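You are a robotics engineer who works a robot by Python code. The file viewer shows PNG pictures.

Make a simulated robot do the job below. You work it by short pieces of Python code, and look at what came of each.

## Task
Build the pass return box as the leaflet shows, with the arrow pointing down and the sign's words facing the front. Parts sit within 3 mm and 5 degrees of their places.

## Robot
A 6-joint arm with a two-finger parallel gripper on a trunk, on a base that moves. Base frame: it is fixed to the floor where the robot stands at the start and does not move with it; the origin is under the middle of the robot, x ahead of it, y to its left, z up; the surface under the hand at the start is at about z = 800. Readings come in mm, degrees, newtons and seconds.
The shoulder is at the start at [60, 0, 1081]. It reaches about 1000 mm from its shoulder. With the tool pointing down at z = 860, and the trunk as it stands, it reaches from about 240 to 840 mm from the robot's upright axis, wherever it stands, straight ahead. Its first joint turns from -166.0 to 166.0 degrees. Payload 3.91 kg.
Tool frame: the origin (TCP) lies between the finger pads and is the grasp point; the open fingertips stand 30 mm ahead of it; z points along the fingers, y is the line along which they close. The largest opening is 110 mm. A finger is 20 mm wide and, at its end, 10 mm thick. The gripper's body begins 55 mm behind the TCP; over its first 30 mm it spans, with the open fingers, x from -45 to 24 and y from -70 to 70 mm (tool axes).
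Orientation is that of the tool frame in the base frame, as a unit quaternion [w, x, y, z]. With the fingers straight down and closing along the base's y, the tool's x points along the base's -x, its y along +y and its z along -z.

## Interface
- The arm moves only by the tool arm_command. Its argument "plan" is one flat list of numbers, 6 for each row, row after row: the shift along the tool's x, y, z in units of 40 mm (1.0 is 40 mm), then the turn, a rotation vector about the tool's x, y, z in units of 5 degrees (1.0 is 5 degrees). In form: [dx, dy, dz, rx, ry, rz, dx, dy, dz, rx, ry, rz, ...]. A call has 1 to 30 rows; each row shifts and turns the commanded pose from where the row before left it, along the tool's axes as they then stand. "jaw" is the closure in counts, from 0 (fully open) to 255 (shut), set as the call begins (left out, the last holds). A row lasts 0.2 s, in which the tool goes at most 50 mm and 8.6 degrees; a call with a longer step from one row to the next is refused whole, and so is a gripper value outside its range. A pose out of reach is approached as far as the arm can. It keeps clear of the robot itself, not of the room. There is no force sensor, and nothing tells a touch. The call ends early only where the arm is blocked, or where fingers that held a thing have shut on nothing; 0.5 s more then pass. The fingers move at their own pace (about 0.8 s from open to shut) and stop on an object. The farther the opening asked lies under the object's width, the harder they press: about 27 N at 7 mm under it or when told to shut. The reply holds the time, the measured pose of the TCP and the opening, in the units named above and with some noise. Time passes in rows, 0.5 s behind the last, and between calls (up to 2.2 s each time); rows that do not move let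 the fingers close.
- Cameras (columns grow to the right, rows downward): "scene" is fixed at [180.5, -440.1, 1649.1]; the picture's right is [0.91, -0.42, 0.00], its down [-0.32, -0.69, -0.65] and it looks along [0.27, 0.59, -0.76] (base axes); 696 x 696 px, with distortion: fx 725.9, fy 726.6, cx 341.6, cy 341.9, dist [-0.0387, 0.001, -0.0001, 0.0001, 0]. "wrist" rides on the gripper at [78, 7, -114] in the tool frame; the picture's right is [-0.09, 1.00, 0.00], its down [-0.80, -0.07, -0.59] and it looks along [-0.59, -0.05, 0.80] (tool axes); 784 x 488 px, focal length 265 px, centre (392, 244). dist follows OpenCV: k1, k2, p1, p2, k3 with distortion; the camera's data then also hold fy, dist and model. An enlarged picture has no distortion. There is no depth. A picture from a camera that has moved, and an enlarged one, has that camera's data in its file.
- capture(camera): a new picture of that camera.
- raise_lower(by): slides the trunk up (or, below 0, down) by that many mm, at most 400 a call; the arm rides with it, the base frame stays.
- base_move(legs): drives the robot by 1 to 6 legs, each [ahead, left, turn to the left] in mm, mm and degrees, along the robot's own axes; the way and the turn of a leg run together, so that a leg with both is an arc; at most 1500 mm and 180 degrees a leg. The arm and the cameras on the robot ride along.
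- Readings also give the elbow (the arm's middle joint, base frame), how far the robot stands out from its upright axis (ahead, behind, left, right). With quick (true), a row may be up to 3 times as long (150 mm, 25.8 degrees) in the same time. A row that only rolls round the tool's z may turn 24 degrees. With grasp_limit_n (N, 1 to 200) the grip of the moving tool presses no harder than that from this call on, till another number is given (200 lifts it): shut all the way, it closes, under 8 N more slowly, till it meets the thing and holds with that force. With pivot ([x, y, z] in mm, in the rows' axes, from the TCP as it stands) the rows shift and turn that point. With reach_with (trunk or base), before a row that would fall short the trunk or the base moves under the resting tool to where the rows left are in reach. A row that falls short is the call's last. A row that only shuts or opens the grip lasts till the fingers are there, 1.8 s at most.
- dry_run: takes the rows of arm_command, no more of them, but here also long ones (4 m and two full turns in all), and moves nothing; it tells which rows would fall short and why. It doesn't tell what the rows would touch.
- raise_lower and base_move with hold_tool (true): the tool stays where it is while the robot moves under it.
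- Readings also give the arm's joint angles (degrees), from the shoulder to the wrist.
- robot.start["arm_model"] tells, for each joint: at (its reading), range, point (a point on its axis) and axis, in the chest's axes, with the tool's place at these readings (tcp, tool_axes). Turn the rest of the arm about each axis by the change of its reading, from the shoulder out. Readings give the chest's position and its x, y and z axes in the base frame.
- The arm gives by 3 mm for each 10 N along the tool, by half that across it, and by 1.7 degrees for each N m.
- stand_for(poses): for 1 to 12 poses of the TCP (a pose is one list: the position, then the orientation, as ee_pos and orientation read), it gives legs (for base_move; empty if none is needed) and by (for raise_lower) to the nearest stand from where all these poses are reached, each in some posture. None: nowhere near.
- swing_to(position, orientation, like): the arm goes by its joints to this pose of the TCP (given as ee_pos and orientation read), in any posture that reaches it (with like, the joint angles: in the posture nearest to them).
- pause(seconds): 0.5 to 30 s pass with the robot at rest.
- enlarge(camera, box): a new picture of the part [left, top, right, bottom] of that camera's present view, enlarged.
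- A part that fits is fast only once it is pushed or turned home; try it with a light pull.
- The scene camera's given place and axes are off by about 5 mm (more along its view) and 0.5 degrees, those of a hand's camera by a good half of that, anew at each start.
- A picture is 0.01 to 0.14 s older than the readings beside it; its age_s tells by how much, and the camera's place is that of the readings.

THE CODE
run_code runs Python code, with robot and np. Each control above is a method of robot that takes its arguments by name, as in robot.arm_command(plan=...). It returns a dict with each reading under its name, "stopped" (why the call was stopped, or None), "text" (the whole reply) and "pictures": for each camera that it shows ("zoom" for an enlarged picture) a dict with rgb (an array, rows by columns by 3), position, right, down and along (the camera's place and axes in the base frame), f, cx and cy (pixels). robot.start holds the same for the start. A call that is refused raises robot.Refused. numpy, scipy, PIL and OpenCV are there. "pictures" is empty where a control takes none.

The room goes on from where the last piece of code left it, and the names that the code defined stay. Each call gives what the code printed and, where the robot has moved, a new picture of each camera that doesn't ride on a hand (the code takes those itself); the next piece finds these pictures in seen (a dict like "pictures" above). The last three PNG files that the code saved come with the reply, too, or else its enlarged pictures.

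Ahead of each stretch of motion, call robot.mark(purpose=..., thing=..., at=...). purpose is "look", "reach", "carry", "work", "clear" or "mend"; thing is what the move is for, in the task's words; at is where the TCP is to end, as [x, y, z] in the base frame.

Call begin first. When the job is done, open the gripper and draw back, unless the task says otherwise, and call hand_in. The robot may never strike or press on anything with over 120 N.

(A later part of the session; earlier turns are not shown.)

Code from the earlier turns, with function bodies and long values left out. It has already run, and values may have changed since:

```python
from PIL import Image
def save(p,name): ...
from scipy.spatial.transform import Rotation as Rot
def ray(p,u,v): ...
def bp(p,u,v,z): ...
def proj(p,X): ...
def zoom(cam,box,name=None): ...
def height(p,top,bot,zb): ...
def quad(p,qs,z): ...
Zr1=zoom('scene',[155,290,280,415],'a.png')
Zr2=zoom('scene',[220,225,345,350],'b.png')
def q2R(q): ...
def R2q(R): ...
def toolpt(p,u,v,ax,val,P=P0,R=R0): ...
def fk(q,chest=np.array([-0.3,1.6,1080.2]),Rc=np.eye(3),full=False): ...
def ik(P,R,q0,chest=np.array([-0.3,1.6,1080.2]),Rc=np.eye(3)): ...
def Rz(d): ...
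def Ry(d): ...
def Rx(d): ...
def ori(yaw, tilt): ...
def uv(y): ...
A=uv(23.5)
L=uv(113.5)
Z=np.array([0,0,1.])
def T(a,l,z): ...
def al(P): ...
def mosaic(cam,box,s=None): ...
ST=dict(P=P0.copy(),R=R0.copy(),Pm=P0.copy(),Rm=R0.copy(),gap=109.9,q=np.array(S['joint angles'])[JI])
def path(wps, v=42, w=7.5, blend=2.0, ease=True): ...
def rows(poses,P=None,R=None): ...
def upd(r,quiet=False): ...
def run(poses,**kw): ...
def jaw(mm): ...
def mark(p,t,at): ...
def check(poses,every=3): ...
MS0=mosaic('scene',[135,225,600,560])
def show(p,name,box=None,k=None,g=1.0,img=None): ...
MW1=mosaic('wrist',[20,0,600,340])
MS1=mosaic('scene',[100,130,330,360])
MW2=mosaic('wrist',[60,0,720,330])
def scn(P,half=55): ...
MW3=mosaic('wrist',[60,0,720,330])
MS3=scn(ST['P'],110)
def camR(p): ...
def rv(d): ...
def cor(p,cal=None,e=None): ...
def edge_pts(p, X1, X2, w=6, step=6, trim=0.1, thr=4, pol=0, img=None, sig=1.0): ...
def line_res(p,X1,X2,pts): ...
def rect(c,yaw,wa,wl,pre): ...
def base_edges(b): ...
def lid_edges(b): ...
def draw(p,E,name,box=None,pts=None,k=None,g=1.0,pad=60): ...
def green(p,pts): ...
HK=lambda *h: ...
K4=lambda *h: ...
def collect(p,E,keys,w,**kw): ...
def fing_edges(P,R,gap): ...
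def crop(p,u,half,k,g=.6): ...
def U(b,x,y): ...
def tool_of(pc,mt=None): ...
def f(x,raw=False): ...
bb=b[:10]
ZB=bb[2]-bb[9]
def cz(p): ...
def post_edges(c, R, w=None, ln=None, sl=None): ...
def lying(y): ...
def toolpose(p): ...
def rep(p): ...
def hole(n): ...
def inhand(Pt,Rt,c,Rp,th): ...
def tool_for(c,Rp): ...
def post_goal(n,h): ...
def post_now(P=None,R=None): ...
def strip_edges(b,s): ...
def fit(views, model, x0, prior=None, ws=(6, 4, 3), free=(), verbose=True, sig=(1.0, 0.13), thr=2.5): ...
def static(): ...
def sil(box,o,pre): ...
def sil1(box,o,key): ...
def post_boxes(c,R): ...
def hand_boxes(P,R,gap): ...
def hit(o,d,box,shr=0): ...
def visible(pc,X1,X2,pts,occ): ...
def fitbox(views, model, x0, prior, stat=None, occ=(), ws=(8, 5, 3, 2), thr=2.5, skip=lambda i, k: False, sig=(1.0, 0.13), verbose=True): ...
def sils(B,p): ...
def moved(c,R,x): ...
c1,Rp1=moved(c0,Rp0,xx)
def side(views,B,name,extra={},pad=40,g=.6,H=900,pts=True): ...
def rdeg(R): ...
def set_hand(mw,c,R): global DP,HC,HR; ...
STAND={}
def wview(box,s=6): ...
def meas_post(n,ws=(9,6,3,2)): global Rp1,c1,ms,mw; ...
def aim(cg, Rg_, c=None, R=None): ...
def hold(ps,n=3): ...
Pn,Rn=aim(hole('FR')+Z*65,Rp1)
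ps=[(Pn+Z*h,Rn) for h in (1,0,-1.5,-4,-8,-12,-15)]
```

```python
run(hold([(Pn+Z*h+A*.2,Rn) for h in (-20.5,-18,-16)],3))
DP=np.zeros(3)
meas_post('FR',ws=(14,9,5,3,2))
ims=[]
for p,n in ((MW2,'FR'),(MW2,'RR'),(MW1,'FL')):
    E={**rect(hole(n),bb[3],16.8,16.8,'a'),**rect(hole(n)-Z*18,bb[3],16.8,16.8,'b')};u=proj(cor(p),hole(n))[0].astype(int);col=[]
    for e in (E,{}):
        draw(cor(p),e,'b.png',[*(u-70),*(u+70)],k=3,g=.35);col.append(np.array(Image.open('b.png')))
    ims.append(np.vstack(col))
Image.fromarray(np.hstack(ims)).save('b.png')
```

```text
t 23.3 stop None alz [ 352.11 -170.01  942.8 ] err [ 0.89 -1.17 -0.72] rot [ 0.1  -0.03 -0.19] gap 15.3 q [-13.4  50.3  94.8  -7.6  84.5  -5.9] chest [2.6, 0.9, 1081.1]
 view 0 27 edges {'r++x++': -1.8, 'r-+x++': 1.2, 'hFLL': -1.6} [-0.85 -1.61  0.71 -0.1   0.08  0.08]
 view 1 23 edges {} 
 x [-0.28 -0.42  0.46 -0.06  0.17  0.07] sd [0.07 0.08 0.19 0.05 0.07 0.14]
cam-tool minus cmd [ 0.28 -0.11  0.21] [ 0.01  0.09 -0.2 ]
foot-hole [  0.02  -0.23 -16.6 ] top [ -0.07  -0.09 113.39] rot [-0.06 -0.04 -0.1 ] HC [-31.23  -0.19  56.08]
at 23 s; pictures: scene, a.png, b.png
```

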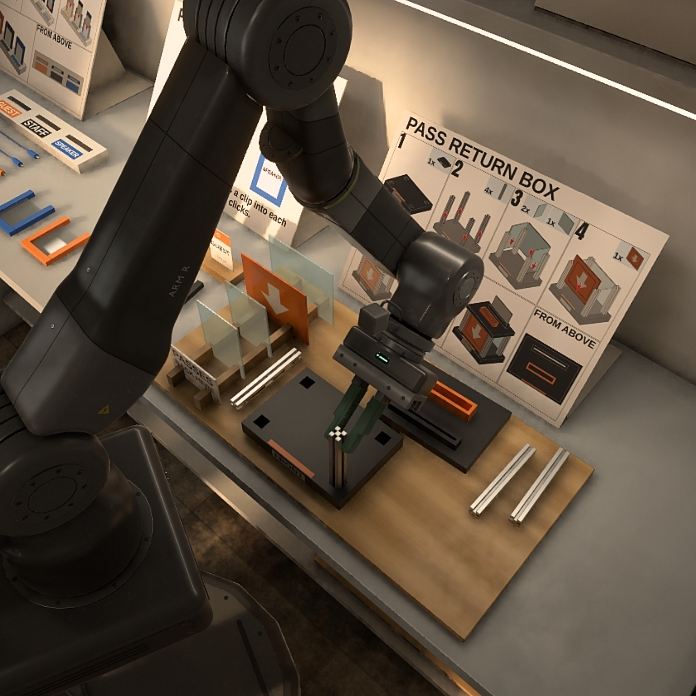

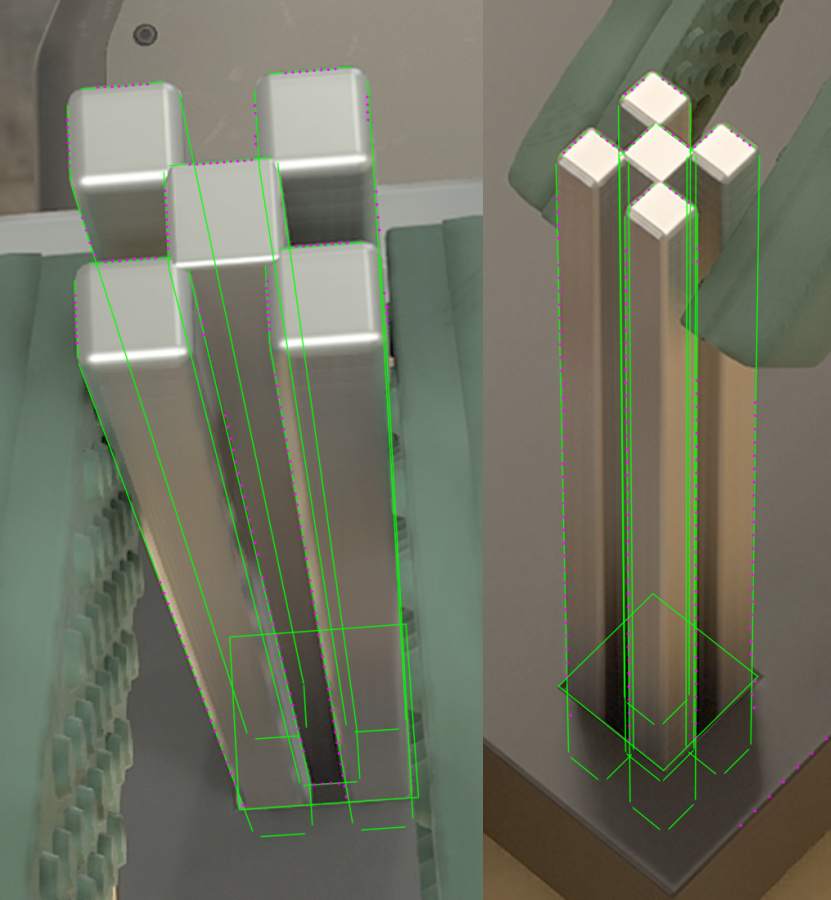

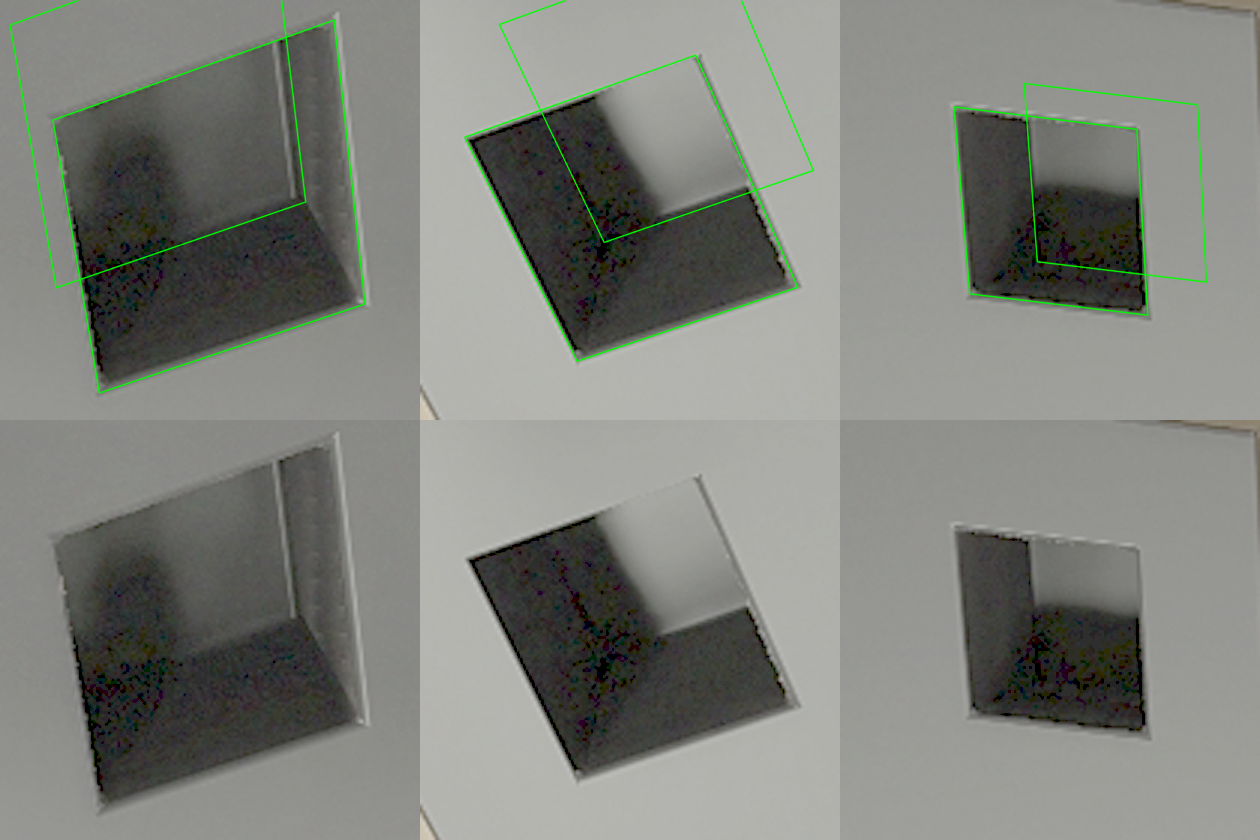

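```python
mark('work','first post',Pn-Z*18)
Pn=Pn+L*.15
run(hold([(Pn+Z*h,Rn) for h in (-12,-5,0,2,2,.5,-1.5,-5,-10,-15,-18)]+[(Pn+Z*h+A*(h+18)*.2,Rn) for h in (-21,-24,-26)],3))
DP=T(1.8,0,7.5);meas_post('FR',ws=(14,9,5,3,2))
run(hold([(Pn+Z*h+A*min(0,h+18)*.2,Rn) for h in (-22,-18,-16)],3))
DP=np.zeros(3);meas_post('FR',ws=(14,9,5,3,2))
```

```text
t 26.8 stop None alz [ 351.76 -170.07  939.3 ] err [ 2.33 -1.38  5.78] rot [-0.08  0.89 -0.16] gap 15.3 q [-13.5  51.1  94.4  -7.8  85.   -5.7] chest [0.9, 0.8, 1080.6]
 view 0 29 edges {'r++x++': -1.3, 'r-+x-+': 1.1, 'hFLL': -1.6} [-2.55  0.5   0.64 -0.12  0.06  0.07]
 view 1 24 edges {} 
 x [-0.04  0.22  0.86 -0.01 -0.6  -0.04] sd [0.07 0.07 0.16 0.05 0.05 0.14]
cam-tool minus cmd [ 1.93 -0.14  8.13] [-0.12  0.95 -0.12]
foot-hole [ -0.15  -0.26 -18.25] top [ -0.48  -0.03 111.75] rot [-0.1  -0.15 -0.07] HC [-31.64  -0.13  55.43]
t 28.1 stop None alz [ 351.05 -169.44  941.9 ] err [ 0.02 -0.75 -1.62] rot [ 0.18  0.58 -0.3 ] gap 15.3 q [-13.4  50.6  94.7  -7.7  84.9  -5.8] chest [0.9, 0.8, 1080.3]
 view 0 29 edges {'r++x++': -1.4, 'r-+z++': 0.9, 'hFLL': -1.6} [-0.74 -0.47  0.49 -0.04  0.09  0.08]
 view 1 23 edges {} 
 x [-0.49 -0.31  0.03  0.    0.3   0.  ] sd [0.07 0.07 0.18 0.05 0.07 0.14]
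cam-tool minus cmd [ 0.07 -0.36 -0.14] [-0.01  0.62 -0.18]
foot-hole [  0.2   -0.22 -16.73] top [ -0.78  -0.24 113.27] rot [ 0.01 -0.43 -0.13] HC [-31.66  -0.13  55.54]
at 28 s; pictures: scene, a.png
```

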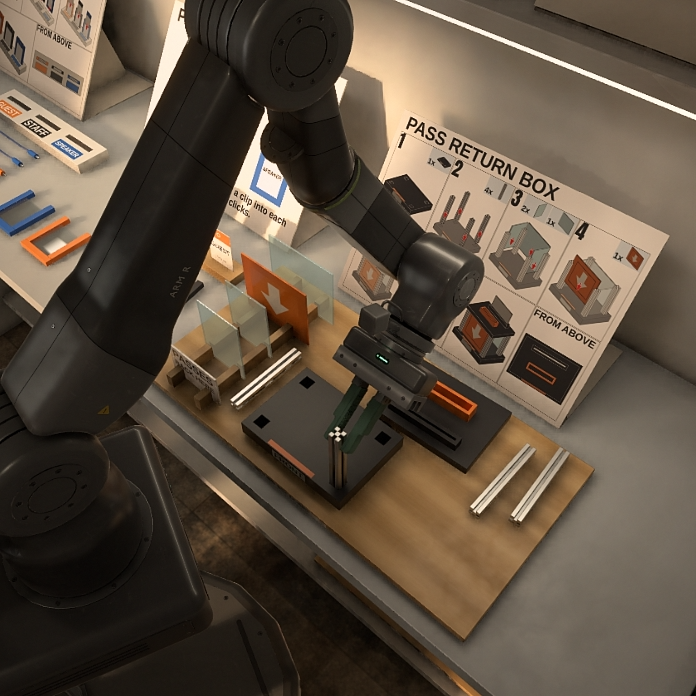

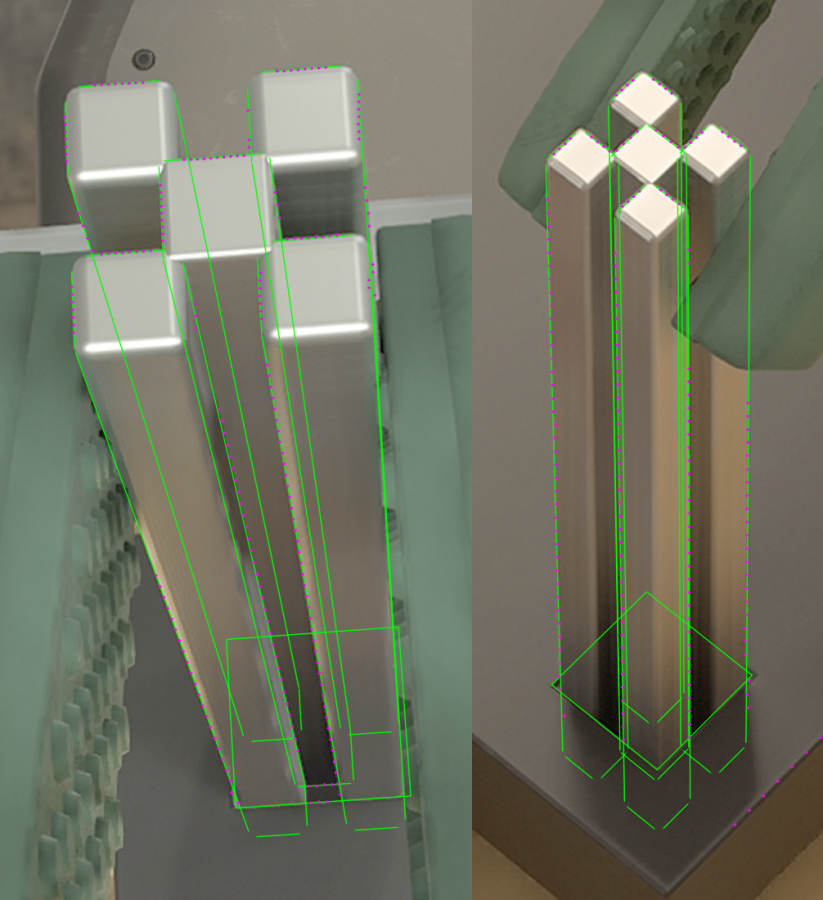

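```python
def base_moved(x):
    c=T(*bb[:3]);R=rv(T(*x[3:6]));return {k:tuple(c+T(*x[:3])+R@(q-c) for q in e) for k,e in static().items()}
mb=mosaic('scene',[235,355,410,515])
KB=HK('FL','RL','RR')+K4('o')+['bL','bB','uF','uR']
for p in (MS0,mb): fit([(p,KB)],base_moved,np.zeros(6),prior=[.3,.3,2,1,1,1],ws=(7,4,3))
draw(cor(mb),static(),'a.png','auto',g=.6)
```

```text
view 0 {'hFLB': (-2.0, 0.0), 'hRRF': (-1.2, 0.3), 'uR': (-0.8, 0.2)} 20 edges 
 x [ 0.11  0.03 -0.15  0.01 -0.03  0.01] sd [0.14 0.15 0.31 0.06 0.07 0.04]
 view 0 {'hFLB': (-2.0, 0.0)} 20 edges 
 x [ 0.04 -0.08  0.01 -0.02 -0.01  0.  ] sd [0.14 0.13 0.29 0.06 0.07 0.04]
at 28 s; pictures: a.png
```

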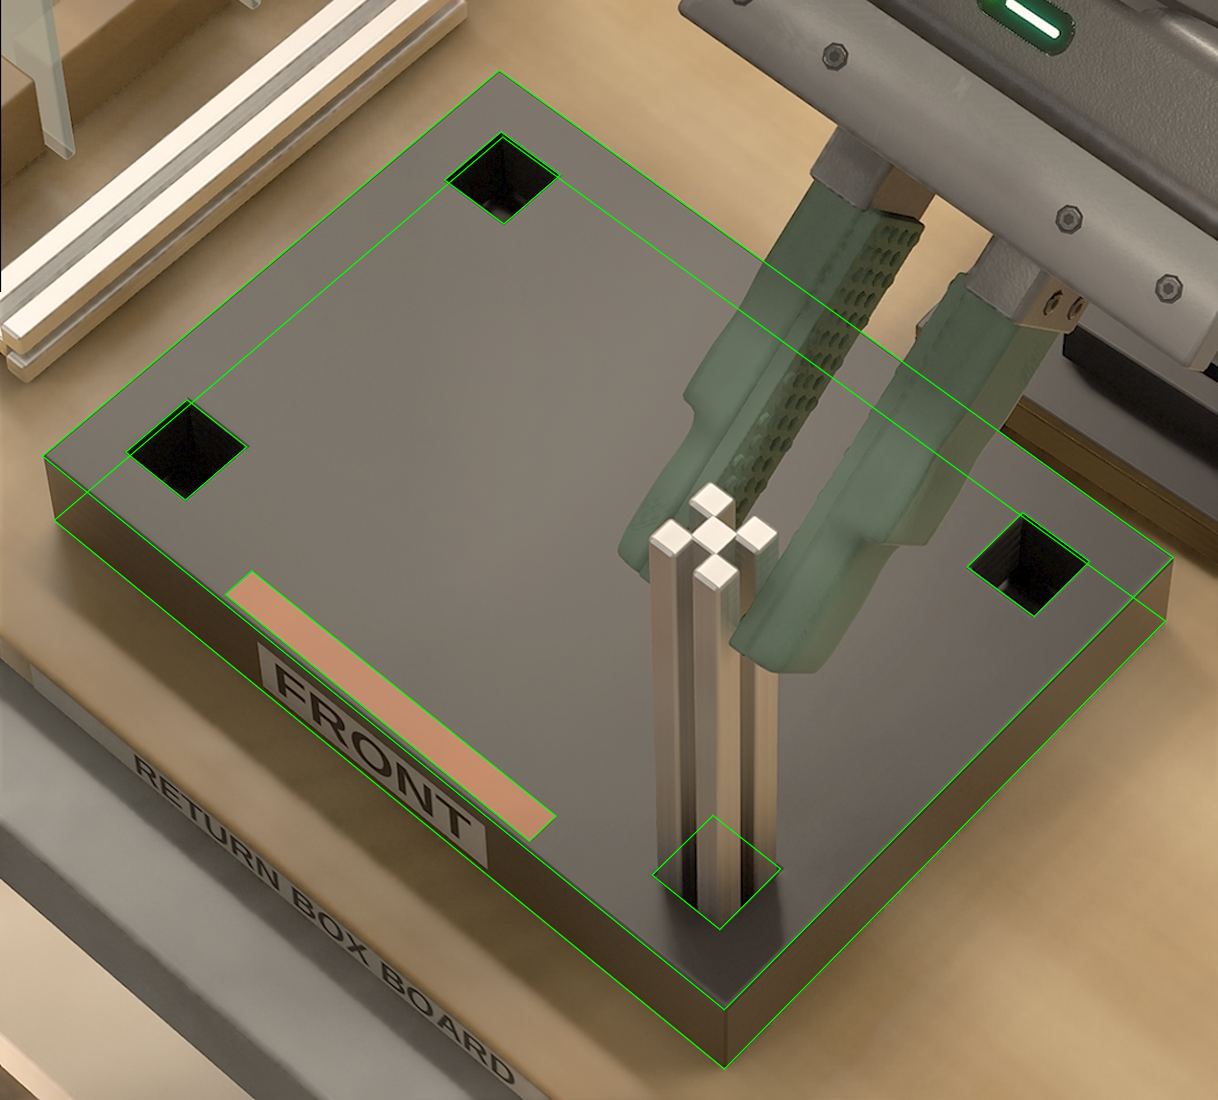

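```python
Pn,Rn=aim(hole('FR')+Z*(65-18.7),Rz(bb[3]))
Rn=rv(T(0,.55,0))@Rn
mark('work','first post',Pn)
run(hold([(Pn,Rn)],1))
mark('clear','first post',Pn-Rn[:,2]*45+Z*25)
run([(Pn,Rn)],jaw=jaw(27))
STAND['FR']=(hole('FR')+Z*(65-18.2),Rz(bb[3]))
def lying_fit(c,y,views,**kw):
    x=fitbox(views,lambda x:post_boxes(c+T(*x[:3]),lying(y+x[3])),np.zeros(4),[3,3,.3,2],**kw)
    c=c+T(*x[:3]);y=y+x[3];print(al(c),y);return c,y
c4,y4=lying_fit(np.array([349.25,181.14,ZB+8]),23.45,[MS0,MW1,MW2],occ=[(T(*bb[:3])-Z*11.4,Rz(bb[3]),np.array([65,90,11.4]),0)])
side([MS0,MW1],post_boxes(c4,lying(y4)),'a.png',H=600)
PAN={}
for nm,p,tr,br,tl in [('sign',Zr1,(336,499),(366,643),(77,294)),('s1',Zr1,(457,218),(501,497),(236,58)),('s2',Zr2,(254,462),None,(29,308)),('front',Zr2,(478,393),(495,671),(119,155)),('back',Zr2,(629,275),(631,559),(271,50))]:
    p=cz(p);h=60 if nm=='sign' else 110
    a_,b_=bp(p,*tr,ZB+h),bp(p,*tl,ZB+h);print(nm,al(a_),al(b_),np.linalg.norm(a_-b_),None if br is None else al(bp(p,*br,ZB)))
    PAN[nm]=((a_+b_)/2-Z*h/2,Rz(23.5),np.array([1.5,np.linalg.norm(a_-b_)/2+.3,h/2]),.4)
E={}
for n,b in PAN.items(): E.update(sil(b,cor(MW1)['position'],n))
draw(cor(MW1),E,'b.png',[1200,450,1800,1200])
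```

```text
t 28.7 stop None alz [ 352.91 -168.93  939.8 ] err [ 1.14 -0.54 -1.58] rot [-0.17  0.25  0.18] gap 15.3 q [-13.8  51.2  94.3  -8.   85.4  -5.6] chest [1.1, 0.8, 1080.4]
t 29.5 stop None alz [ 353.14 -168.16  940.3 ] err [ 1.37  0.24 -1.08] rot [-0.17  0.25  0.18] gap 27.3 q [-13.9  51.2  94.3  -8.   85.3  -5.6] chest [1.2, 1.0, 1080.4]
 view 0 19 edges {'r++y++': 1.5, 'r++z+-': 1.2, 'r+-y++': 1.5, 'r+-z+-': 1.2} 
 view 1 7 edges {'r++y++': 1.5, 'r+-y++': 1.4, 'coy++': 1.0} 
 view 2 17 edges {'r++y++': 1.0, 'r-+y++': 1.1, 'coz-+': 1.5} 
 x [-0.35 -0.04 -0.01  0.13] sd [0.05 0.06 0.07 0.06]
[392.16  26.81 820.67] 23.578427933474845
sign [318.26  46.54 872.68] [318.18 145.32 872.68] 98.78518994363583 [317.85  46.17 812.68]
s1 [374.32  55.72 922.68] [373.82 136.76 922.68] 81.04072010069949 [373.42  54.87 812.68]
s2 [427.54  55.09 922.68] [426.78 137.26 922.68] 82.17258462361711 None
front [482.24  30.07 922.68] [482.05 162.5  922.68] 132.43064565370662 [483.27  29.8  812.68]
back [539.43  30.32 922.68] [538.91 162.52 922.68] 132.20760889199624 [538.69  29.72 812.68]
at 30 s; pictures: scene, a.png, b.png
```

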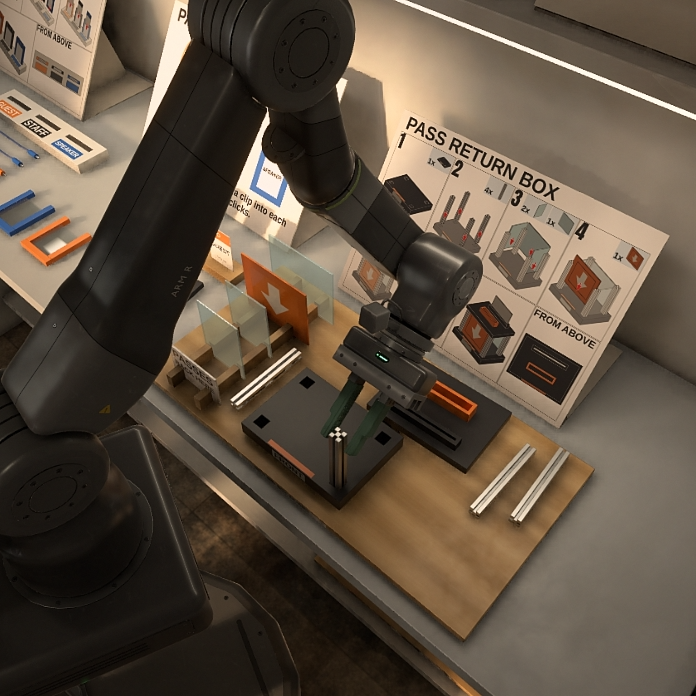

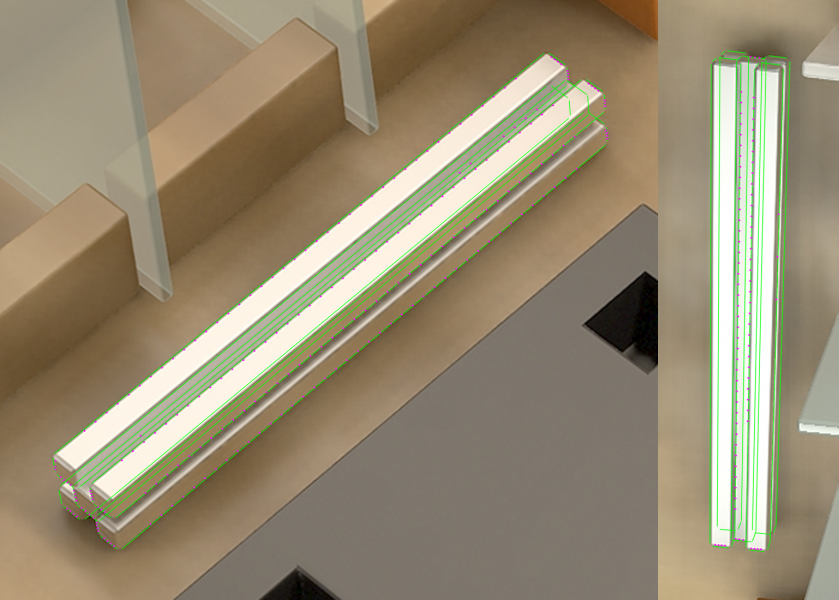

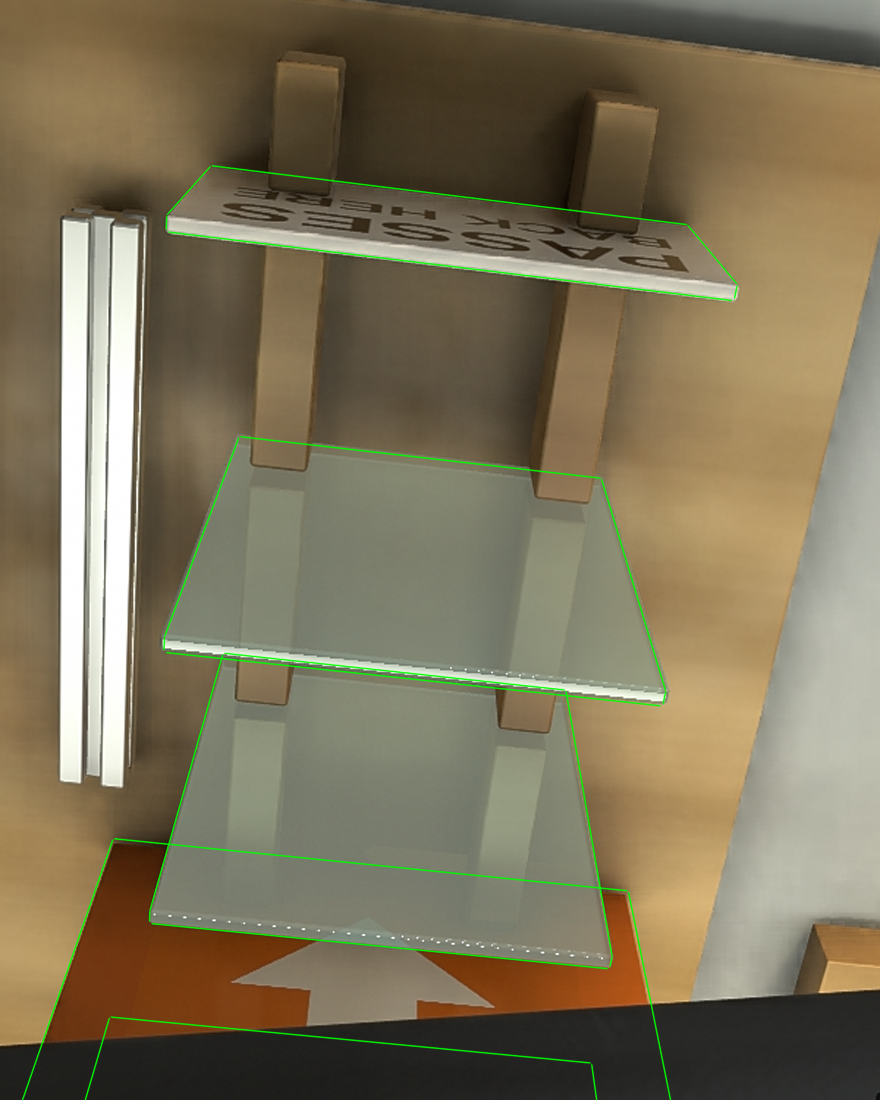

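```python
def grip_boxes(P,R,gap):
    b=lambda c,h:(P+R@np.array(c,float),R,np.array(h,float),0.01)
    B={}
    for s,n in((1,'p'),(-1,'m')):
        B['t'+n]=b((0,s*(gap/2+5),15),(10,5,15));B['f'+n]=b((0,s*(gap/2+8),-19.5),(10.5,8,24.5));B['k'+n]=b((0,s*(gap/2+8.5),-50),(11.5,8.5,7))
    B['rail']=b((0,0,-65),(20,60,10));B['body']=b((0,0,-89),(24,61,14));B['bump']=b((-32,-26,-81),(13,19,19));B['cam']=b((87,8,-124),(20,17,20));B['wr']=b((0,0,-180),(45,45,70))
    return B
def wire(B):
    E={}
    for n,(c,R,h,r) in B.items():
        for k in range(3):
            i,j=[a for a in range(3) if a!=k]
            for si in(1,-1):
                for sj in(1,-1):
                    m=np.zeros(3);m[i]=si*h[i];m[j]=sj*h[j];E[f'{n}{k}{si}{sj}']=tuple(c+R@(m+s*np.eye(3)[k]*h[k]) for s in(-1,1))
    return E
draw(cor(MS3),wire(grip_boxes(*toolpose(MW3),40.3)),'a.png',g=.5)
draw(cor(MS1),wire(grip_boxes(*toolpose(MW1),109.9)),'b.png',g=.5)
def bpts(b,st=3):
    out=[]
    for e in wire({'a':b}).values():
        n=int(np.linalg.norm(e[1]-e[0])/st)+2;out.append(np.linspace(e[0],e[1],n))
    return np.concatenate(out)
def sdf(X,b):
    q=abs((X-b[0])@b[1])-b[2];return (np.linalg.norm(np.maximum(q,0),axis=1)+np.minimum(q.max(1),0)).min()
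def clear(B,OB):
    best=(1e9,);po={m:bpts(o) for m,o in OB.items()}
    for n,b in B.items():
        pb=bpts(b)
        for m,o in OB.items():
            d=min(sdf(pb,o),sdf(po[m],b))
            if d<best[0]: best=(round(float(d),1),n,m)
    return best
OB=dict(PAN);OB['base']=(T(*bb[:3])-Z*11.4,Rz(bb[3]),np.array([65,90,11.4]),0);OB['FR']=(*STAND['FR'],np.array([8,8,65.]),0)
for th in (15,20,25,30,35,40):
    print(th,[(a,clear(grip_boxes(T(a,26.3,ZB+1.8+10*np.sin(np.radians(th)))-ori(y4,th)[:,2]*30,ori(y4,th),25),OB)) for a in range(345+th//5*2,400,6)])
```

```text
15 [(351, (5.3, 'fp', 'sign')), (357, (7.4, 'fm', 'base')), (363, (6.0, 'fp', 's1')), (369, (0.6, 'fp', 's1')), (375, (0.3, 'rail', 's1')), (381, (-4.6, 'rail', 's1')), (387, (-9.3, 'rail', 's1')), (393, (-10.0, 'rail', 's1')), (399, (-9.5, 'rail', 's1'))]
20 [(353, (2.0, 'fp', 'sign')), (359, (7.1, 'fm', 'base')), (365, (6.3, 'fp', 's1')), (371, (0.7, 'fp', 's1')), (377, (0.6, 'fp', 's1')), (383, (-0.1, 'rail', 's1')), (389, (-4.7, 'rail', 's1')), (395, (-9.3, 'rail', 's1'))]
25 [(355, (-1.4, 'fp', 'sign')), (361, (4.1, 'fp', 'sign')), (367, (6.6, 'tp', 's1')), (373, (0.9, 'fp', 's1')), (379, (0.6, 'fp', 's1')), (385, (0.6, 'fp', 's1')), (391, (-0.6, 'rail', 's1')), (397, (-4.4, 'rail', 's1'))]
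30 [(357, (-4.8, 'fp', 'sign')), (363, (0.3, 'fp', 'sign')), (369, (5.1, 'kp', 'sign')), (375, (1.2, 'fp', 's1')), (381, (0.6, 'fp', 's1')), (387, (0.6, 'fp', 's1')), (393, (0.6, 'fp', 's1')), (399, (-1.2, 'rail', 's1'))]
35 [(359, (-7.5, 'fp', 'sign')), (365, (-3.5, 'fp', 'sign')), (371, (0.7, 'kp', 'sign')), (377, (1.5, 'fp', 's1')), (383, (0.6, 'fp', 's1')), (389, (0.6, 'fp', 's1')), (395, (0.7, 'fp', 's1'))]
40 [(361, (-7.5, 'fp', 'sign')), (367, (-5.7, 'fp', 'sign')), (373, (-1.9, 'kp', 'sign')), (379, (0.6, 'kp', 'sign')), (385, (0.6, 'fp', 's1')), (391, (0.6, 'fp', 's1')), (397, (0.7, 'fp', 's1'))]
at 30 s; pictures: a.png, b.png
```

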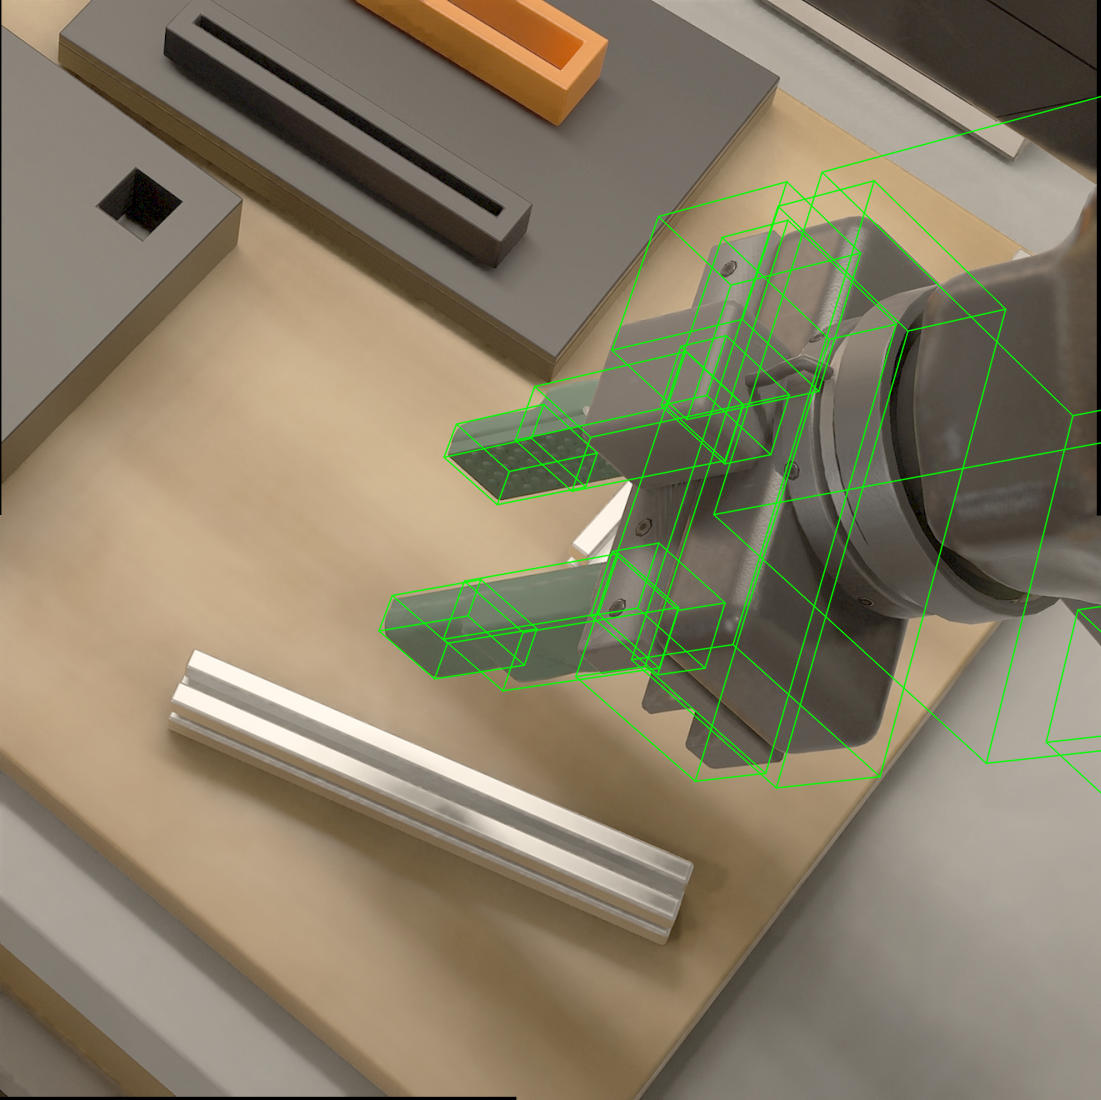

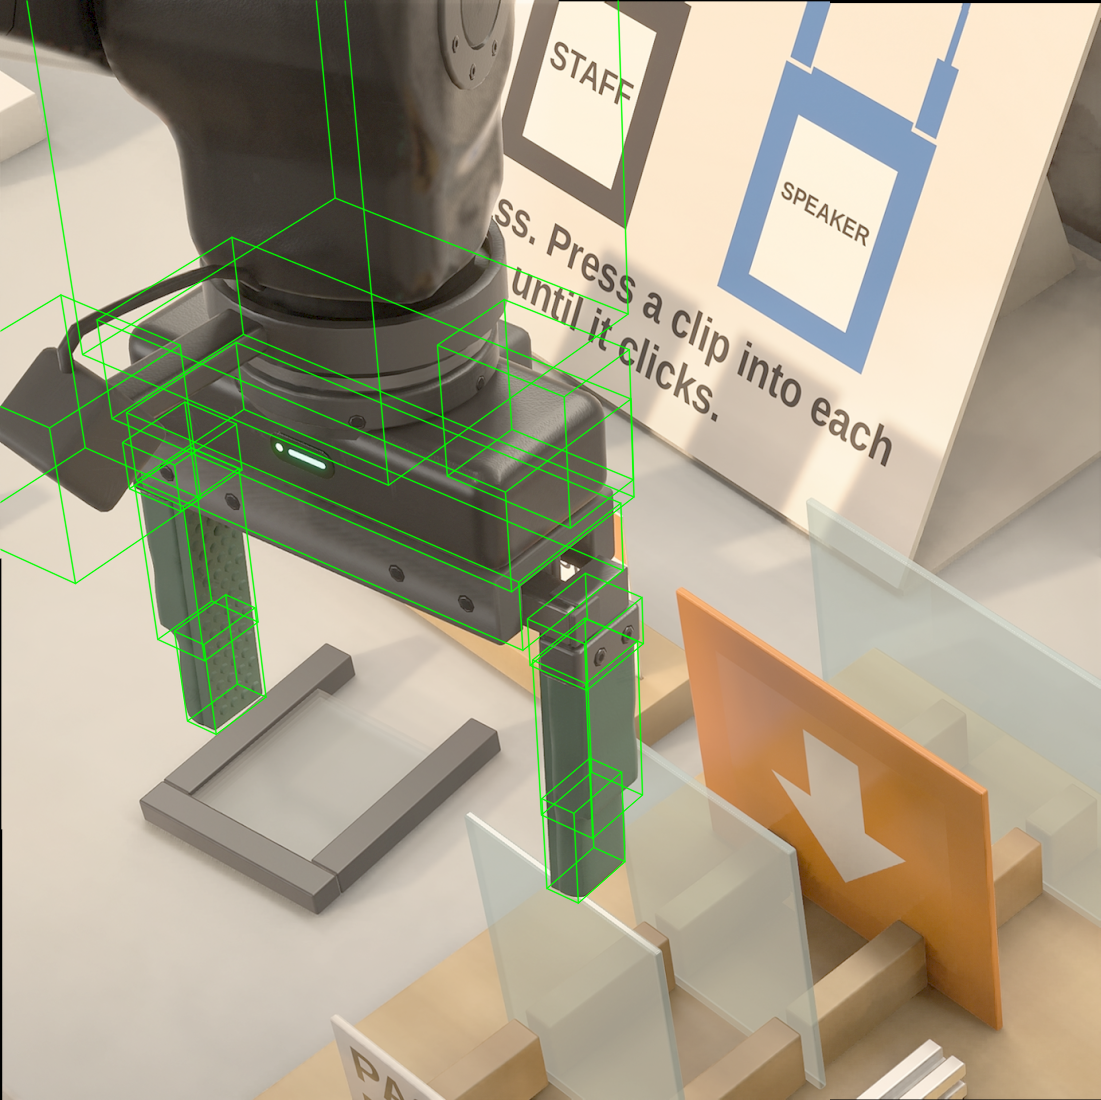

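```python
_gb=grip_boxes
def grip_boxes(P,R,gap):
    B=_gb(P,R,gap);B['bump']=(P+R@np.array([-32,-18,-75.]),R,np.array([13,20,20.]),.01);return B
th4=27;Rg=ori(y4,th4);Pg=T(366,26.5,ZB+1.8+10*np.sin(np.radians(th4)))-Rg[:,2]*30
Pw=ST['P']-ST['R'][:,2]*30+Z*30;Rw=ST['R']
qa,e=ik(Pw,Rw,ST['q']);qb,e2=ik(Pg+Z*105,Rg,[-55,40,130,10,-30,10]);qc,e3=ik(Pg,Rg,qb);print(qa,qb,qc,e,e2,e3)
def jline(qa,qb,n=12): return [fk(qa+(qb-qa)*t) for t in np.linspace(0,1,n+1)[1:-1]]
def orth(R): return Rot.from_matrix(R).as_matrix()
mid=[(p,orth(r)) for p,r in jline(qa,qb)]
ps=path([(Pw,Rw)]+mid+[(Pg+Z*105,Rg),(Pg+Z*40,Rg)],v=32,w=7);check(ps,1)
print([clear(grip_boxes(p,r,27),OB) for p,r in ps])
print(robot.dry_run(plan=rows(ps+[(Pg,Rg)]))['text'])
```

```text
[-14.25  46.92  89.91  -7.48  93.76  -6.52] [ -23.79   22.97  129.83  139.33   -0.27 -139.18] [-53.56  52.91 132.41  25.69 -31.72   4.92] 2.051092119264246e-13 3.0415379912387376e-13 2.21433759392795e-13
0 [ 358.44 -168.36  955.37] [-13.91  49.69  93.19  -7.73  87.73  -5.93] dq 2.4 e 0.0
1 [ 370.06 -166.17  979.23] [-14.2   47.55  91.05  -7.03  91.67  -6.8 ] dq 3.9 e 0.0
2 [ 373.5  -153.94  983.63] [-14.57  46.19  90.87  -3.98  91.42  -9.48] dq 3.0 e 0.0
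3 [ 371.6  -135.05  975.26] [-14.88  45.39  92.13   0.69  88.42 -13.67] dq 4.7 e 0.0
4 [ 370.51 -115.62  967.63] [-15.18  44.6   93.44   5.48  85.33 -18.01] dq 4.8 e 0.0
5 [370.52 -95.63 961.14] [-15.49  43.78  94.8   10.42  82.13 -22.48] dq 4.9 e 0.0
6 [371.58 -75.34 955.73] [-15.81  42.95  96.2   15.54  78.83 -27.12] dq 5.1 e 0.0
7 [373.86 -55.07 951.6 ] [-16.14  42.08  97.65  20.82  75.41 -31.9 ] dq 5.3 e 0.0
8 [377.31 -34.94 948.68] [-16.5   41.18  99.16  26.34  71.85 -36.9 ] dq 5.5 e 0.0
9 [381.92 -15.55 947.01] [-16.86  40.24 100.74  32.07  68.13 -42.09] dq 5.7 e 0.0
10 [387.69   2.99 946.57] [-17.25  39.26 102.39  38.1   64.24 -47.55] dq 6.0 e 0.0
11 [394.37  19.95 947.24] [-17.66  38.23 104.13  44.41  60.14 -53.25] dq 6.3 e 0.0
12 [401.87  35.09 948.96] [-18.1   37.14 105.96  51.1   55.83 -59.32] dq 6.7 e 0.0
13 [409.66  47.58 951.44] [-18.57  35.98 107.91  58.16  51.24 -65.7 ] dq 7.1 e 0.0
14 [417.29  57.1  954.43] [-19.08  34.75 109.97  65.72  46.37 -72.53] dq 7.6 e 0.0
15 [423.88  62.86 957.51] [-19.63  33.43 112.18  73.77  41.15 -79.79] dq 8.0 e 0.0
16 [428.17  64.57 960.11] [-20.22  32.02 114.53  82.31  35.59 -87.48] dq 8.5 e 0.0
17 [428.9   62.16 961.76] [-20.86  30.52 117.02  91.39  29.68 -95.65] dq 9.1 e 0.0
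18 [424.45  56.05 961.91] [ -21.56   28.93  119.62  100.83   23.43 -104.1 ] dq 9.4 e 0.0
19 [413.59  47.58 960.36] [ -22.35   27.28  122.26  110.29   16.93 -112.48] dq 9.5 e 0.0
20 [396.06  38.62 957.4 ] [ -23.36   25.56  124.8   118.89   10.2  -119.8 ] dq 8.6 e 0.0
21 [372.55  31.09 953.7 ] [ -25.77   23.76  126.67  121.91    2.62 -120.32] dq 7.6 e 0.7
22 [353.91  26.83 941.55] [ -29.67   24.58  127.03  115.05   -2.87 -109.73] dq 10.6 e 0.0
23 [352.38  26.48 912.1 ] [-46.29  32.57 128.21  60.   -11.76 -39.06] dq 70.7 e 0.0
24 [352.38  26.48 893.5 ] [-50.73  38.72 130.7   41.77 -18.22 -15.79] dq 23.3 e 0.0
25 [352.38  26.48 885.75] [-51.63  41.18 131.36  37.34 -20.72 -10.15] dq 5.6 e 0.0
[(5.0, 'tm', 'FR'), (16.4, 'tm', 'FR'), (20.7, 'tm', 'FR'), (13.1, 'tm', 'FR'), (27.5, 'tm', 'FR'), (43.9, 'fm', 'FR'), (62.3, 'rail', 'FR'), (62.3, 'rail', 'FR'), (55.2, 'tp', 's1'), (36.0, 'tp', 's1'), (22.3, 'tp', 's1'), (13.4, 'tp', 's1'), (13.4, 'tm', 's2'), (-1.6, 'tm', 's2'), (-3.2, 'tm', 's2'), (1.4, 'tm', 's2'), (9.1, 'tm', 's2'), (12.7, 'tm', 's2'), (10.3, 'tm', 's2'), (12.3, 'tp', 's2'), (17.9, 'tp', 's2'), (3.1, 'tp', 's1'), (4.9, 'tp', 's1'), (5.4, 'tp', 's1'), (5.4, 'tp', 's1'), (5.4, 'tp', 's1')]
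every row is in reach
at 30 s; pictures: scene
```

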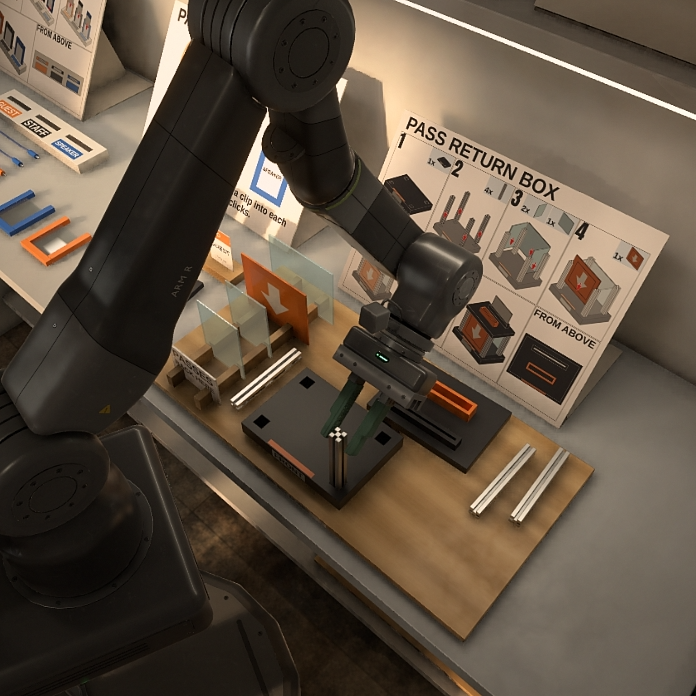

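```python
def jac(q,chest=np.array([-0.3,1.6,1080.2])):
    p0,r0=fk(q,chest);J=[]
    for k in range(6):
        d=np.zeros(6);d[k]=.01;p,r=fk(q+d,chest);J.append(np.r_[(p-p0)/300,Rot.from_matrix(r@r0.T).as_rotvec()]/np.radians(.01))
    J=np.array(J).T;return round(float(np.sign(np.linalg.det(J))*np.linalg.svd(J)[1][-1]),3)
def allik(P,R,chest=np.array([-0.3,1.6,1080.2])):
    out=[]
    for j4 in (-150,-100,-50,0,50,100,150):
        for j5 in(-40,40):
            q,e=ik(P,R,[-30,40,120,j4,j5,-j4],chest)
            if e<.01 and all(abs(q-o).max()>1 for o in out): out.append(q)
    return out
print(jac(ST['q']))
for h in (0,40,80,120):
    print(h,[(q,jac(q)) for q in allik(Pg+Z*h,Rg)])
for t in (0,8,15):
    R=ori(y4,t);P=T(350+t*.5,26.5,ZB+4)-R[:,2]*30
    print('tilt',t,[(q,jac(q)) for q in allik(P,R)])
```

```text
0.607
0 [(array([-53.56,  52.91, 132.41,  25.69, -31.72,   4.92]), -0.191)]
40 [(array([-51.63,  41.18, 131.36,  37.34, -20.72, -10.15]), -0.102)]
80 [(array([-39.3 ,  28.25, 126.41,  83.78,  -7.18, -69.69]), -0.035)]
120 []
tilt 0 [(array([-45.79,  46.07, 123.46,  -0.4 ,  10.49,  22.6 ]), 0.117)]
tilt 8 []
tilt 15 [(array([-35.7 ,  44.73, 120.68,  88.45,  -3.2 , -76.75]), -0.018)]
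at 30 s; pictures: none, as the robot has not moved
```

```python
for h in (140,160,180,200,230):
    print(h,[(q,jac(q)) for q in allik(Pg+Z*h,Rg)])
for t in (0,):
    R=ori(23.5-90,t-90);P=hole('RR')+Z*90-R[:,2]*24
    for q in allik(P,R):
        pts=fk(q,full=True)[2];print('side',q,jac(q),[al(x) for x in pts[3:5]])
c1p,y1=lying_fit(np.array([570.24,-103.64,ZB+8]),22.35,[MS0,MW1,MW3]);c2p,y2=lying_fit(np.array([609.44,-131.31,ZB+8]),25.85,[MS0,MW1,MW3])
for c,y in((c1p,y1),(c2p,y2)):
  for t in (20,27,35,40):
    for h in (0,120):
        R=ori(y,t);P=c-uv(y)*38-R[:,2]*30+Z*h
        print(al(c),t,h,[(q,jac(q)) for q in allik(P,R)])
for n in ('FL','RL','RR'):
  for t in (20,27,35):
    R=ori(23.5,t-90);print(n,t,[ik(hole(n)+Z*h-R[:,2]*28,R,ST['q']) for h in (80,135)])
```

```text
140 []
160 [(array([ -20.3 ,   11.84,  136.92, -161.67,   -4.5 ,  158.76]), -0.026), (array([ -27.86,   12.83,  141.51, -122.36,    2.38,  126.15]), 0.017)]
180 [(array([-46.49,   8.67, 140.06, -59.37,  11.93,  79.42]), 0.061)]
200 [(array([-51.1 ,   4.44, 136.51, -40.25,  19.04,  63.53]), 0.117)]
230 [(array([-53.19,  -0.86, 132.06, -28.76,  27.94,  52.69]), 0.179)]
side [ 18.21  69.79  73.29  54.48 113.48  29.27] 0.616 [array([ 365.52, -300.45, 1153.21]), array([ 418.44, -397.91,  925.54])]
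 view 0 18 edges {'r++y++': 1.7, 'r+-y++': 1.8, 'coy++': 0.9} 
 view 1 18 edges {'r--z--': 1.2} 
 view 2 12 edges {'r+-z+-': 1.3, 'r-+z-+': -1.0, 'cox+-': -0.9, 'coy+-': 1.6} 
 x [ 0.04  0.04 -0.16  0.02] sd [0.03 0.03 0.03 0.04]
[ 481.66 -322.38  820.53] 22.371852721442107
 view 0 21 edges {'r++x--': -1.0, 'r++y++': 1.7, 'r++z+-': -1.2, 'r++z-+': 1.7, 'r+-y++': 1.8, 'r+-z+-': 1.7, 'r-+x--': -1.1, 'coy++': 0.9} 
 view 1 17 edges {'r--z++': 1.3, 'r--z--': 0.9} 
 view 2 10 edges {'r++x--': -1.0, 'r+-z+-': 1.2, 'r+-z-+': 1.1} 
 x [ 0.09 -0.07 -0.17  0.21] sd [0.02 0.03 0.04 0.04]
[ 506.62 -363.5   820.51] 26.059547682092223
[ 481.66 -322.38  820.53] 20 0 [(array([ 21.59,  52.37, 110.96, -97.92, -13.82,  55.95]), -0.08), (array([ 13.25,  50.7 ,  96.24,  35.42,  20.  , -67.73]), 0.203)]
[ 481.66 -322.38  820.53] 20 120 [(array([  27.69,   36.48,  105.94, -146.71,  -28.44,  101.69]), -0.21), (array([ 12.2 ,  35.36,  97.35,  21.15,  32.34, -51.05]), 0.3)]
[ 481.66 -322.38  820.53] 27 0 [(array([ 19.43,  53.16, 113.43, -67.75, -19.03,  28.02]), -0.137), (array([ 18.  ,  50.88,  96.64,  57.63,  20.31, -93.12]), 0.179)]
[ 481.66 -322.38  820.53] 27 120 [(array([  27.61,   36.55,  112.33, -121.16,  -23.92,   76.76]), -0.148), (array([ 15.37,  34.8 ,  98.83,  34.94,  28.91, -66.07]), 0.259)]
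[ 481.66 -322.38  820.53] 35 0 [(array([ 20.23,  55.03, 115.26, -54.28, -28.52,  13.68]), -0.209), (array([  24.38,   52.31,   97.96,   81.27,   24.95, -121.47]), 0.183)]
[ 481.66 -322.38  820.53] 35 120 [(array([ 25.93,  37.38, 117.29, -90.63, -25.32,  48.08]), -0.154), (array([ 20.22,  35.04, 100.08,  54.32,  28.48, -87.77]), 0.233)]
[ 481.66 -322.38  820.53] 40 0 [(array([ 21.37,  56.7 , 116.26, -50.35, -35.2 ,   8.32]), -0.253), (array([  28.05,   53.91,   99.17,   92.21,   29.68, -135.41]), 0.203)]
[ 481.66 -322.38  820.53] 40 120 [(array([ 25.52,  38.4 , 119.12, -77.44, -29.2 ,  35.37]), -0.182), (array([  23.75,   35.77,  100.99,   66.68,   30.25, -102.06]), 0.23)]
[ 506.62 -363.5   820.51] 20 0 [(array([  27.28,   55.1 ,   99.85, -127.76,  -20.25,   77.91]), -0.125), (array([ 15.79,  53.69,  87.79,  30.54,  26.56, -67.93]), 0.266)]
[ 506.62 -363.5   820.51] 20 120 [(array([  29.28,   40.97,   96.15, -150.52,  -34.75,  101.42]), -0.268), (array([ 15.22,  39.95,  88.21,  21.19,  38.43, -56.43]), 0.36)]
[ 506.62 -363.5   820.51] 27 0 [(array([ 25.77,  55.66, 104.58, -95.82, -20.98,  47.62]), -0.129), (array([ 19.52,  53.74,  88.45,  47.68,  25.93, -86.94]), 0.239)]
[ 506.62 -363.5   820.51] 27 120 [(array([  30.33,   40.92,  101.88, -131.83,  -30.43,   82.78]), -0.207), (array([ 18.17,  39.4 ,  89.82,  33.12,  35.3 , -69.  ]), 0.32)]
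[ 506.62 -363.5   820.51] 35 0 [(array([ 25.65,  57.07, 106.99, -75.33, -27.69,  27.45]), -0.185), (array([  24.52,   54.72,   89.3 ,   67.23,   28.67, -109.37]), 0.232)]
[ 506.62 -363.5   820.51] 35 120 [(array([  30.3 ,   41.58,  107.21, -107.66,  -30.03,   59.26]), -0.187), (array([ 22.26,  39.55,  91.22,  49.08,  34.46, -86.21]), 0.292)]
[ 506.62 -363.5   820.51] 40 0 [(array([ 26.35,  58.39, 107.94, -68.47, -33.16,  19.87]), -0.225), (array([  27.66,   55.89,   90.02,   77.63,   31.99, -121.75]), 0.242)]
[ 506.62 -363.5   820.51] 40 120 [(array([ 30.2 ,  42.41, 109.48, -94.85, -32.41,  46.79]), -0.202), (array([ 25.11,  40.13,  92.05,  59.35,  35.54, -97.55]), 0.286)]
FL 20 [(array([-30.46,  60.87,  88.05,   6.62, 100.87,   3.72]), np.float64(4.2514963490490304e-13)), (array([-30.46,  54.04,  89.21,   6.79, 106.5 ,   4.4 ]), np.float64(3.1269336044710854e-13))]
FL 27 [(array([-30.63,  56.97,  90.88,   6.33,  94.93,   3.87]), np.float64(3.7538145156284563e-13)), (array([-30.64,  50.14,  91.52,   6.44, 101.09,   4.57]), np.float64(1.715773755624107e-13))]
FL 35 [(array([-30.9 ,  52.47,  94.44,   6.01,  87.87,   4.1 ]), np.float64(1.3197471269587387e-13)), (array([-30.91,  45.59,  94.51,   6.03,  94.63,   4.82]), np.float64(1.9392902764036676e-13))]
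RL 20 [(array([-29.39,  66.54,  70.46,   5.96, 112.78,   4.41]), np.float64(1.8051968692267352e-13)), (array([-29.5 ,  59.72,  72.99,   5.89, 115.  ,   4.83]), np.float64(8.547257743646957))]
RL 27 [(array([-29.51,  62.85,  73.59,   5.54, 106.36,   4.37]), np.float64(2.5456081533634674e-11)), (array([-29.52,  57.04,  74.19,   5.72, 111.53,   4.92]), np.float64(3.1939415139134625e-13))]
RL 35 [(array([-29.7 ,  58.55,  77.54,   5.09,  98.71,   4.4 ]), np.float64(1.0463111527707692e-11)), (array([-29.71,  52.8 ,  77.6 ,   5.2 , 104.38,   4.93]), np.float64(1.2787562350810539e-11))]
RR 20 [(array([-15.67,  68.19,  68.76,  -8.01, 112.67,  -5.72]), np.float64(2.6752384323781693e-13)), (array([-15.83,  61.66,  71.25,  -8.59, 115.  ,  -6.43]), np.float64(7.080586866536502))]
RR 27 [(array([-15.54,  64.51,  71.77,  -7.44, 106.35,  -5.67]), np.float64(1.871728538678322e-13)), (array([-15.54,  58.88,  72.44,  -7.65, 111.27,  -6.35]), np.float64(6.638487541049398e-10))]
RR 35 [(array([-15.31,  60.25,  75.58,  -6.83,  98.82,  -5.71]), np.float64(3.776311037110572e-13)), (array([-15.32,  54.68,  75.67,  -6.96, 104.25,  -6.37]), np.float64(2.5976052939236016e-11))]
at 30 s; pictures: none, as the robot has not moved
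```

```python
ps=path([(Pw,Rw),(Pg+Z*255,Rg)],v=32,w=7.5,blend=1);check(ps,1)
print([clear(grip_boxes(p,r,27),OB) for p,r in ps[:5]])
print(robot.dry_run(plan=rows(ps+[(Pg+Z*218,Rg)]))['text'])
print([clear(grip_boxes(Pg+Z*h,Rg,27),OB) for h in range(0,130,15)])
```

```text
0 [ 358.52 -168.36  955.52] [-13.91  49.67  93.18  -7.73  87.76  -5.94] dq 2.5 e 0.0
1 [ 370.18 -166.15  981.71] [-14.36  47.02  91.3   -7.29  91.43  -6.24] dq 3.7 e 0.0
2 [ 373.4  -154.07  998.24] [-15.65  42.81  92.65  -5.84  89.57  -5.67] dq 4.2 e 0.0
3 [ 371.3  -135.78 1008.69] [-17.59  37.5   96.13  -3.9   84.22  -4.46] dq 5.4 e 0.0
4 [ 369.16 -117.45 1019.09] [-19.72  32.17  99.59  -2.18  78.83  -3.02] dq 5.4 e 0.0
5 [ 367.02  -99.11 1029.49] [-22.12  26.86 103.02  -0.77  73.42  -1.24] dq 5.4 e 0.0
6 [ 364.89  -80.78 1039.9 ] [-24.88  21.6  106.43   0.23  67.93   1.05] dq 5.5 e 0.0
7 [ 362.75  -62.44 1050.3 ] [-28.11  16.42 109.84   0.62  62.34   4.09] dq 5.6 e 0.0
8 [ 360.61  -44.11 1060.7 ] [-31.95  11.39 113.28   0.09  56.6    8.23] dq 5.7 e 0.0
9 [ 358.47  -25.77 1071.1 ] [-36.56   6.58 116.84  -1.88  50.7   14.02] dq 5.9 e 0.0
10 [ 356.34   -7.44 1081.51] [-42.05   2.13 120.62  -6.12  44.69  22.29] dq 8.3 e 0.0
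11 [ 354.2    10.9  1091.91] [-48.35  -1.77 124.78 -13.81  38.84  34.13] dq 11.8 e 0.0
12 [ 352.91   21.9  1098.15] [-52.28  -3.72 127.48 -20.62  35.65  43.33] dq 9.2 e 0.0
13 [ 352.38   26.48 1100.75] [-53.88  -4.43 128.64 -24.    34.45  47.64] dq 4.3 e 0.0
[(5.0, 'tm', 'FR'), (18.2, 'tm', 'FR'), (32.2, 'tm', 'FR'), (40.0, 'tm', 'FR'), (52.5, 'tm', 'FR')]
every row is in reach
[(5.4, 'tp', 's1'), (5.4, 'tp', 's1'), (5.4, 'tp', 's1'), (5.4, 'tp', 's1'), (5.4, 'tp', 's1'), (5.4, 'tp', 's1'), (5.4, 'tp', 's1'), (6.8, 'tp', 's1'), (18.4, 'tp', 's1')]
at 30 s; pictures: scene
```

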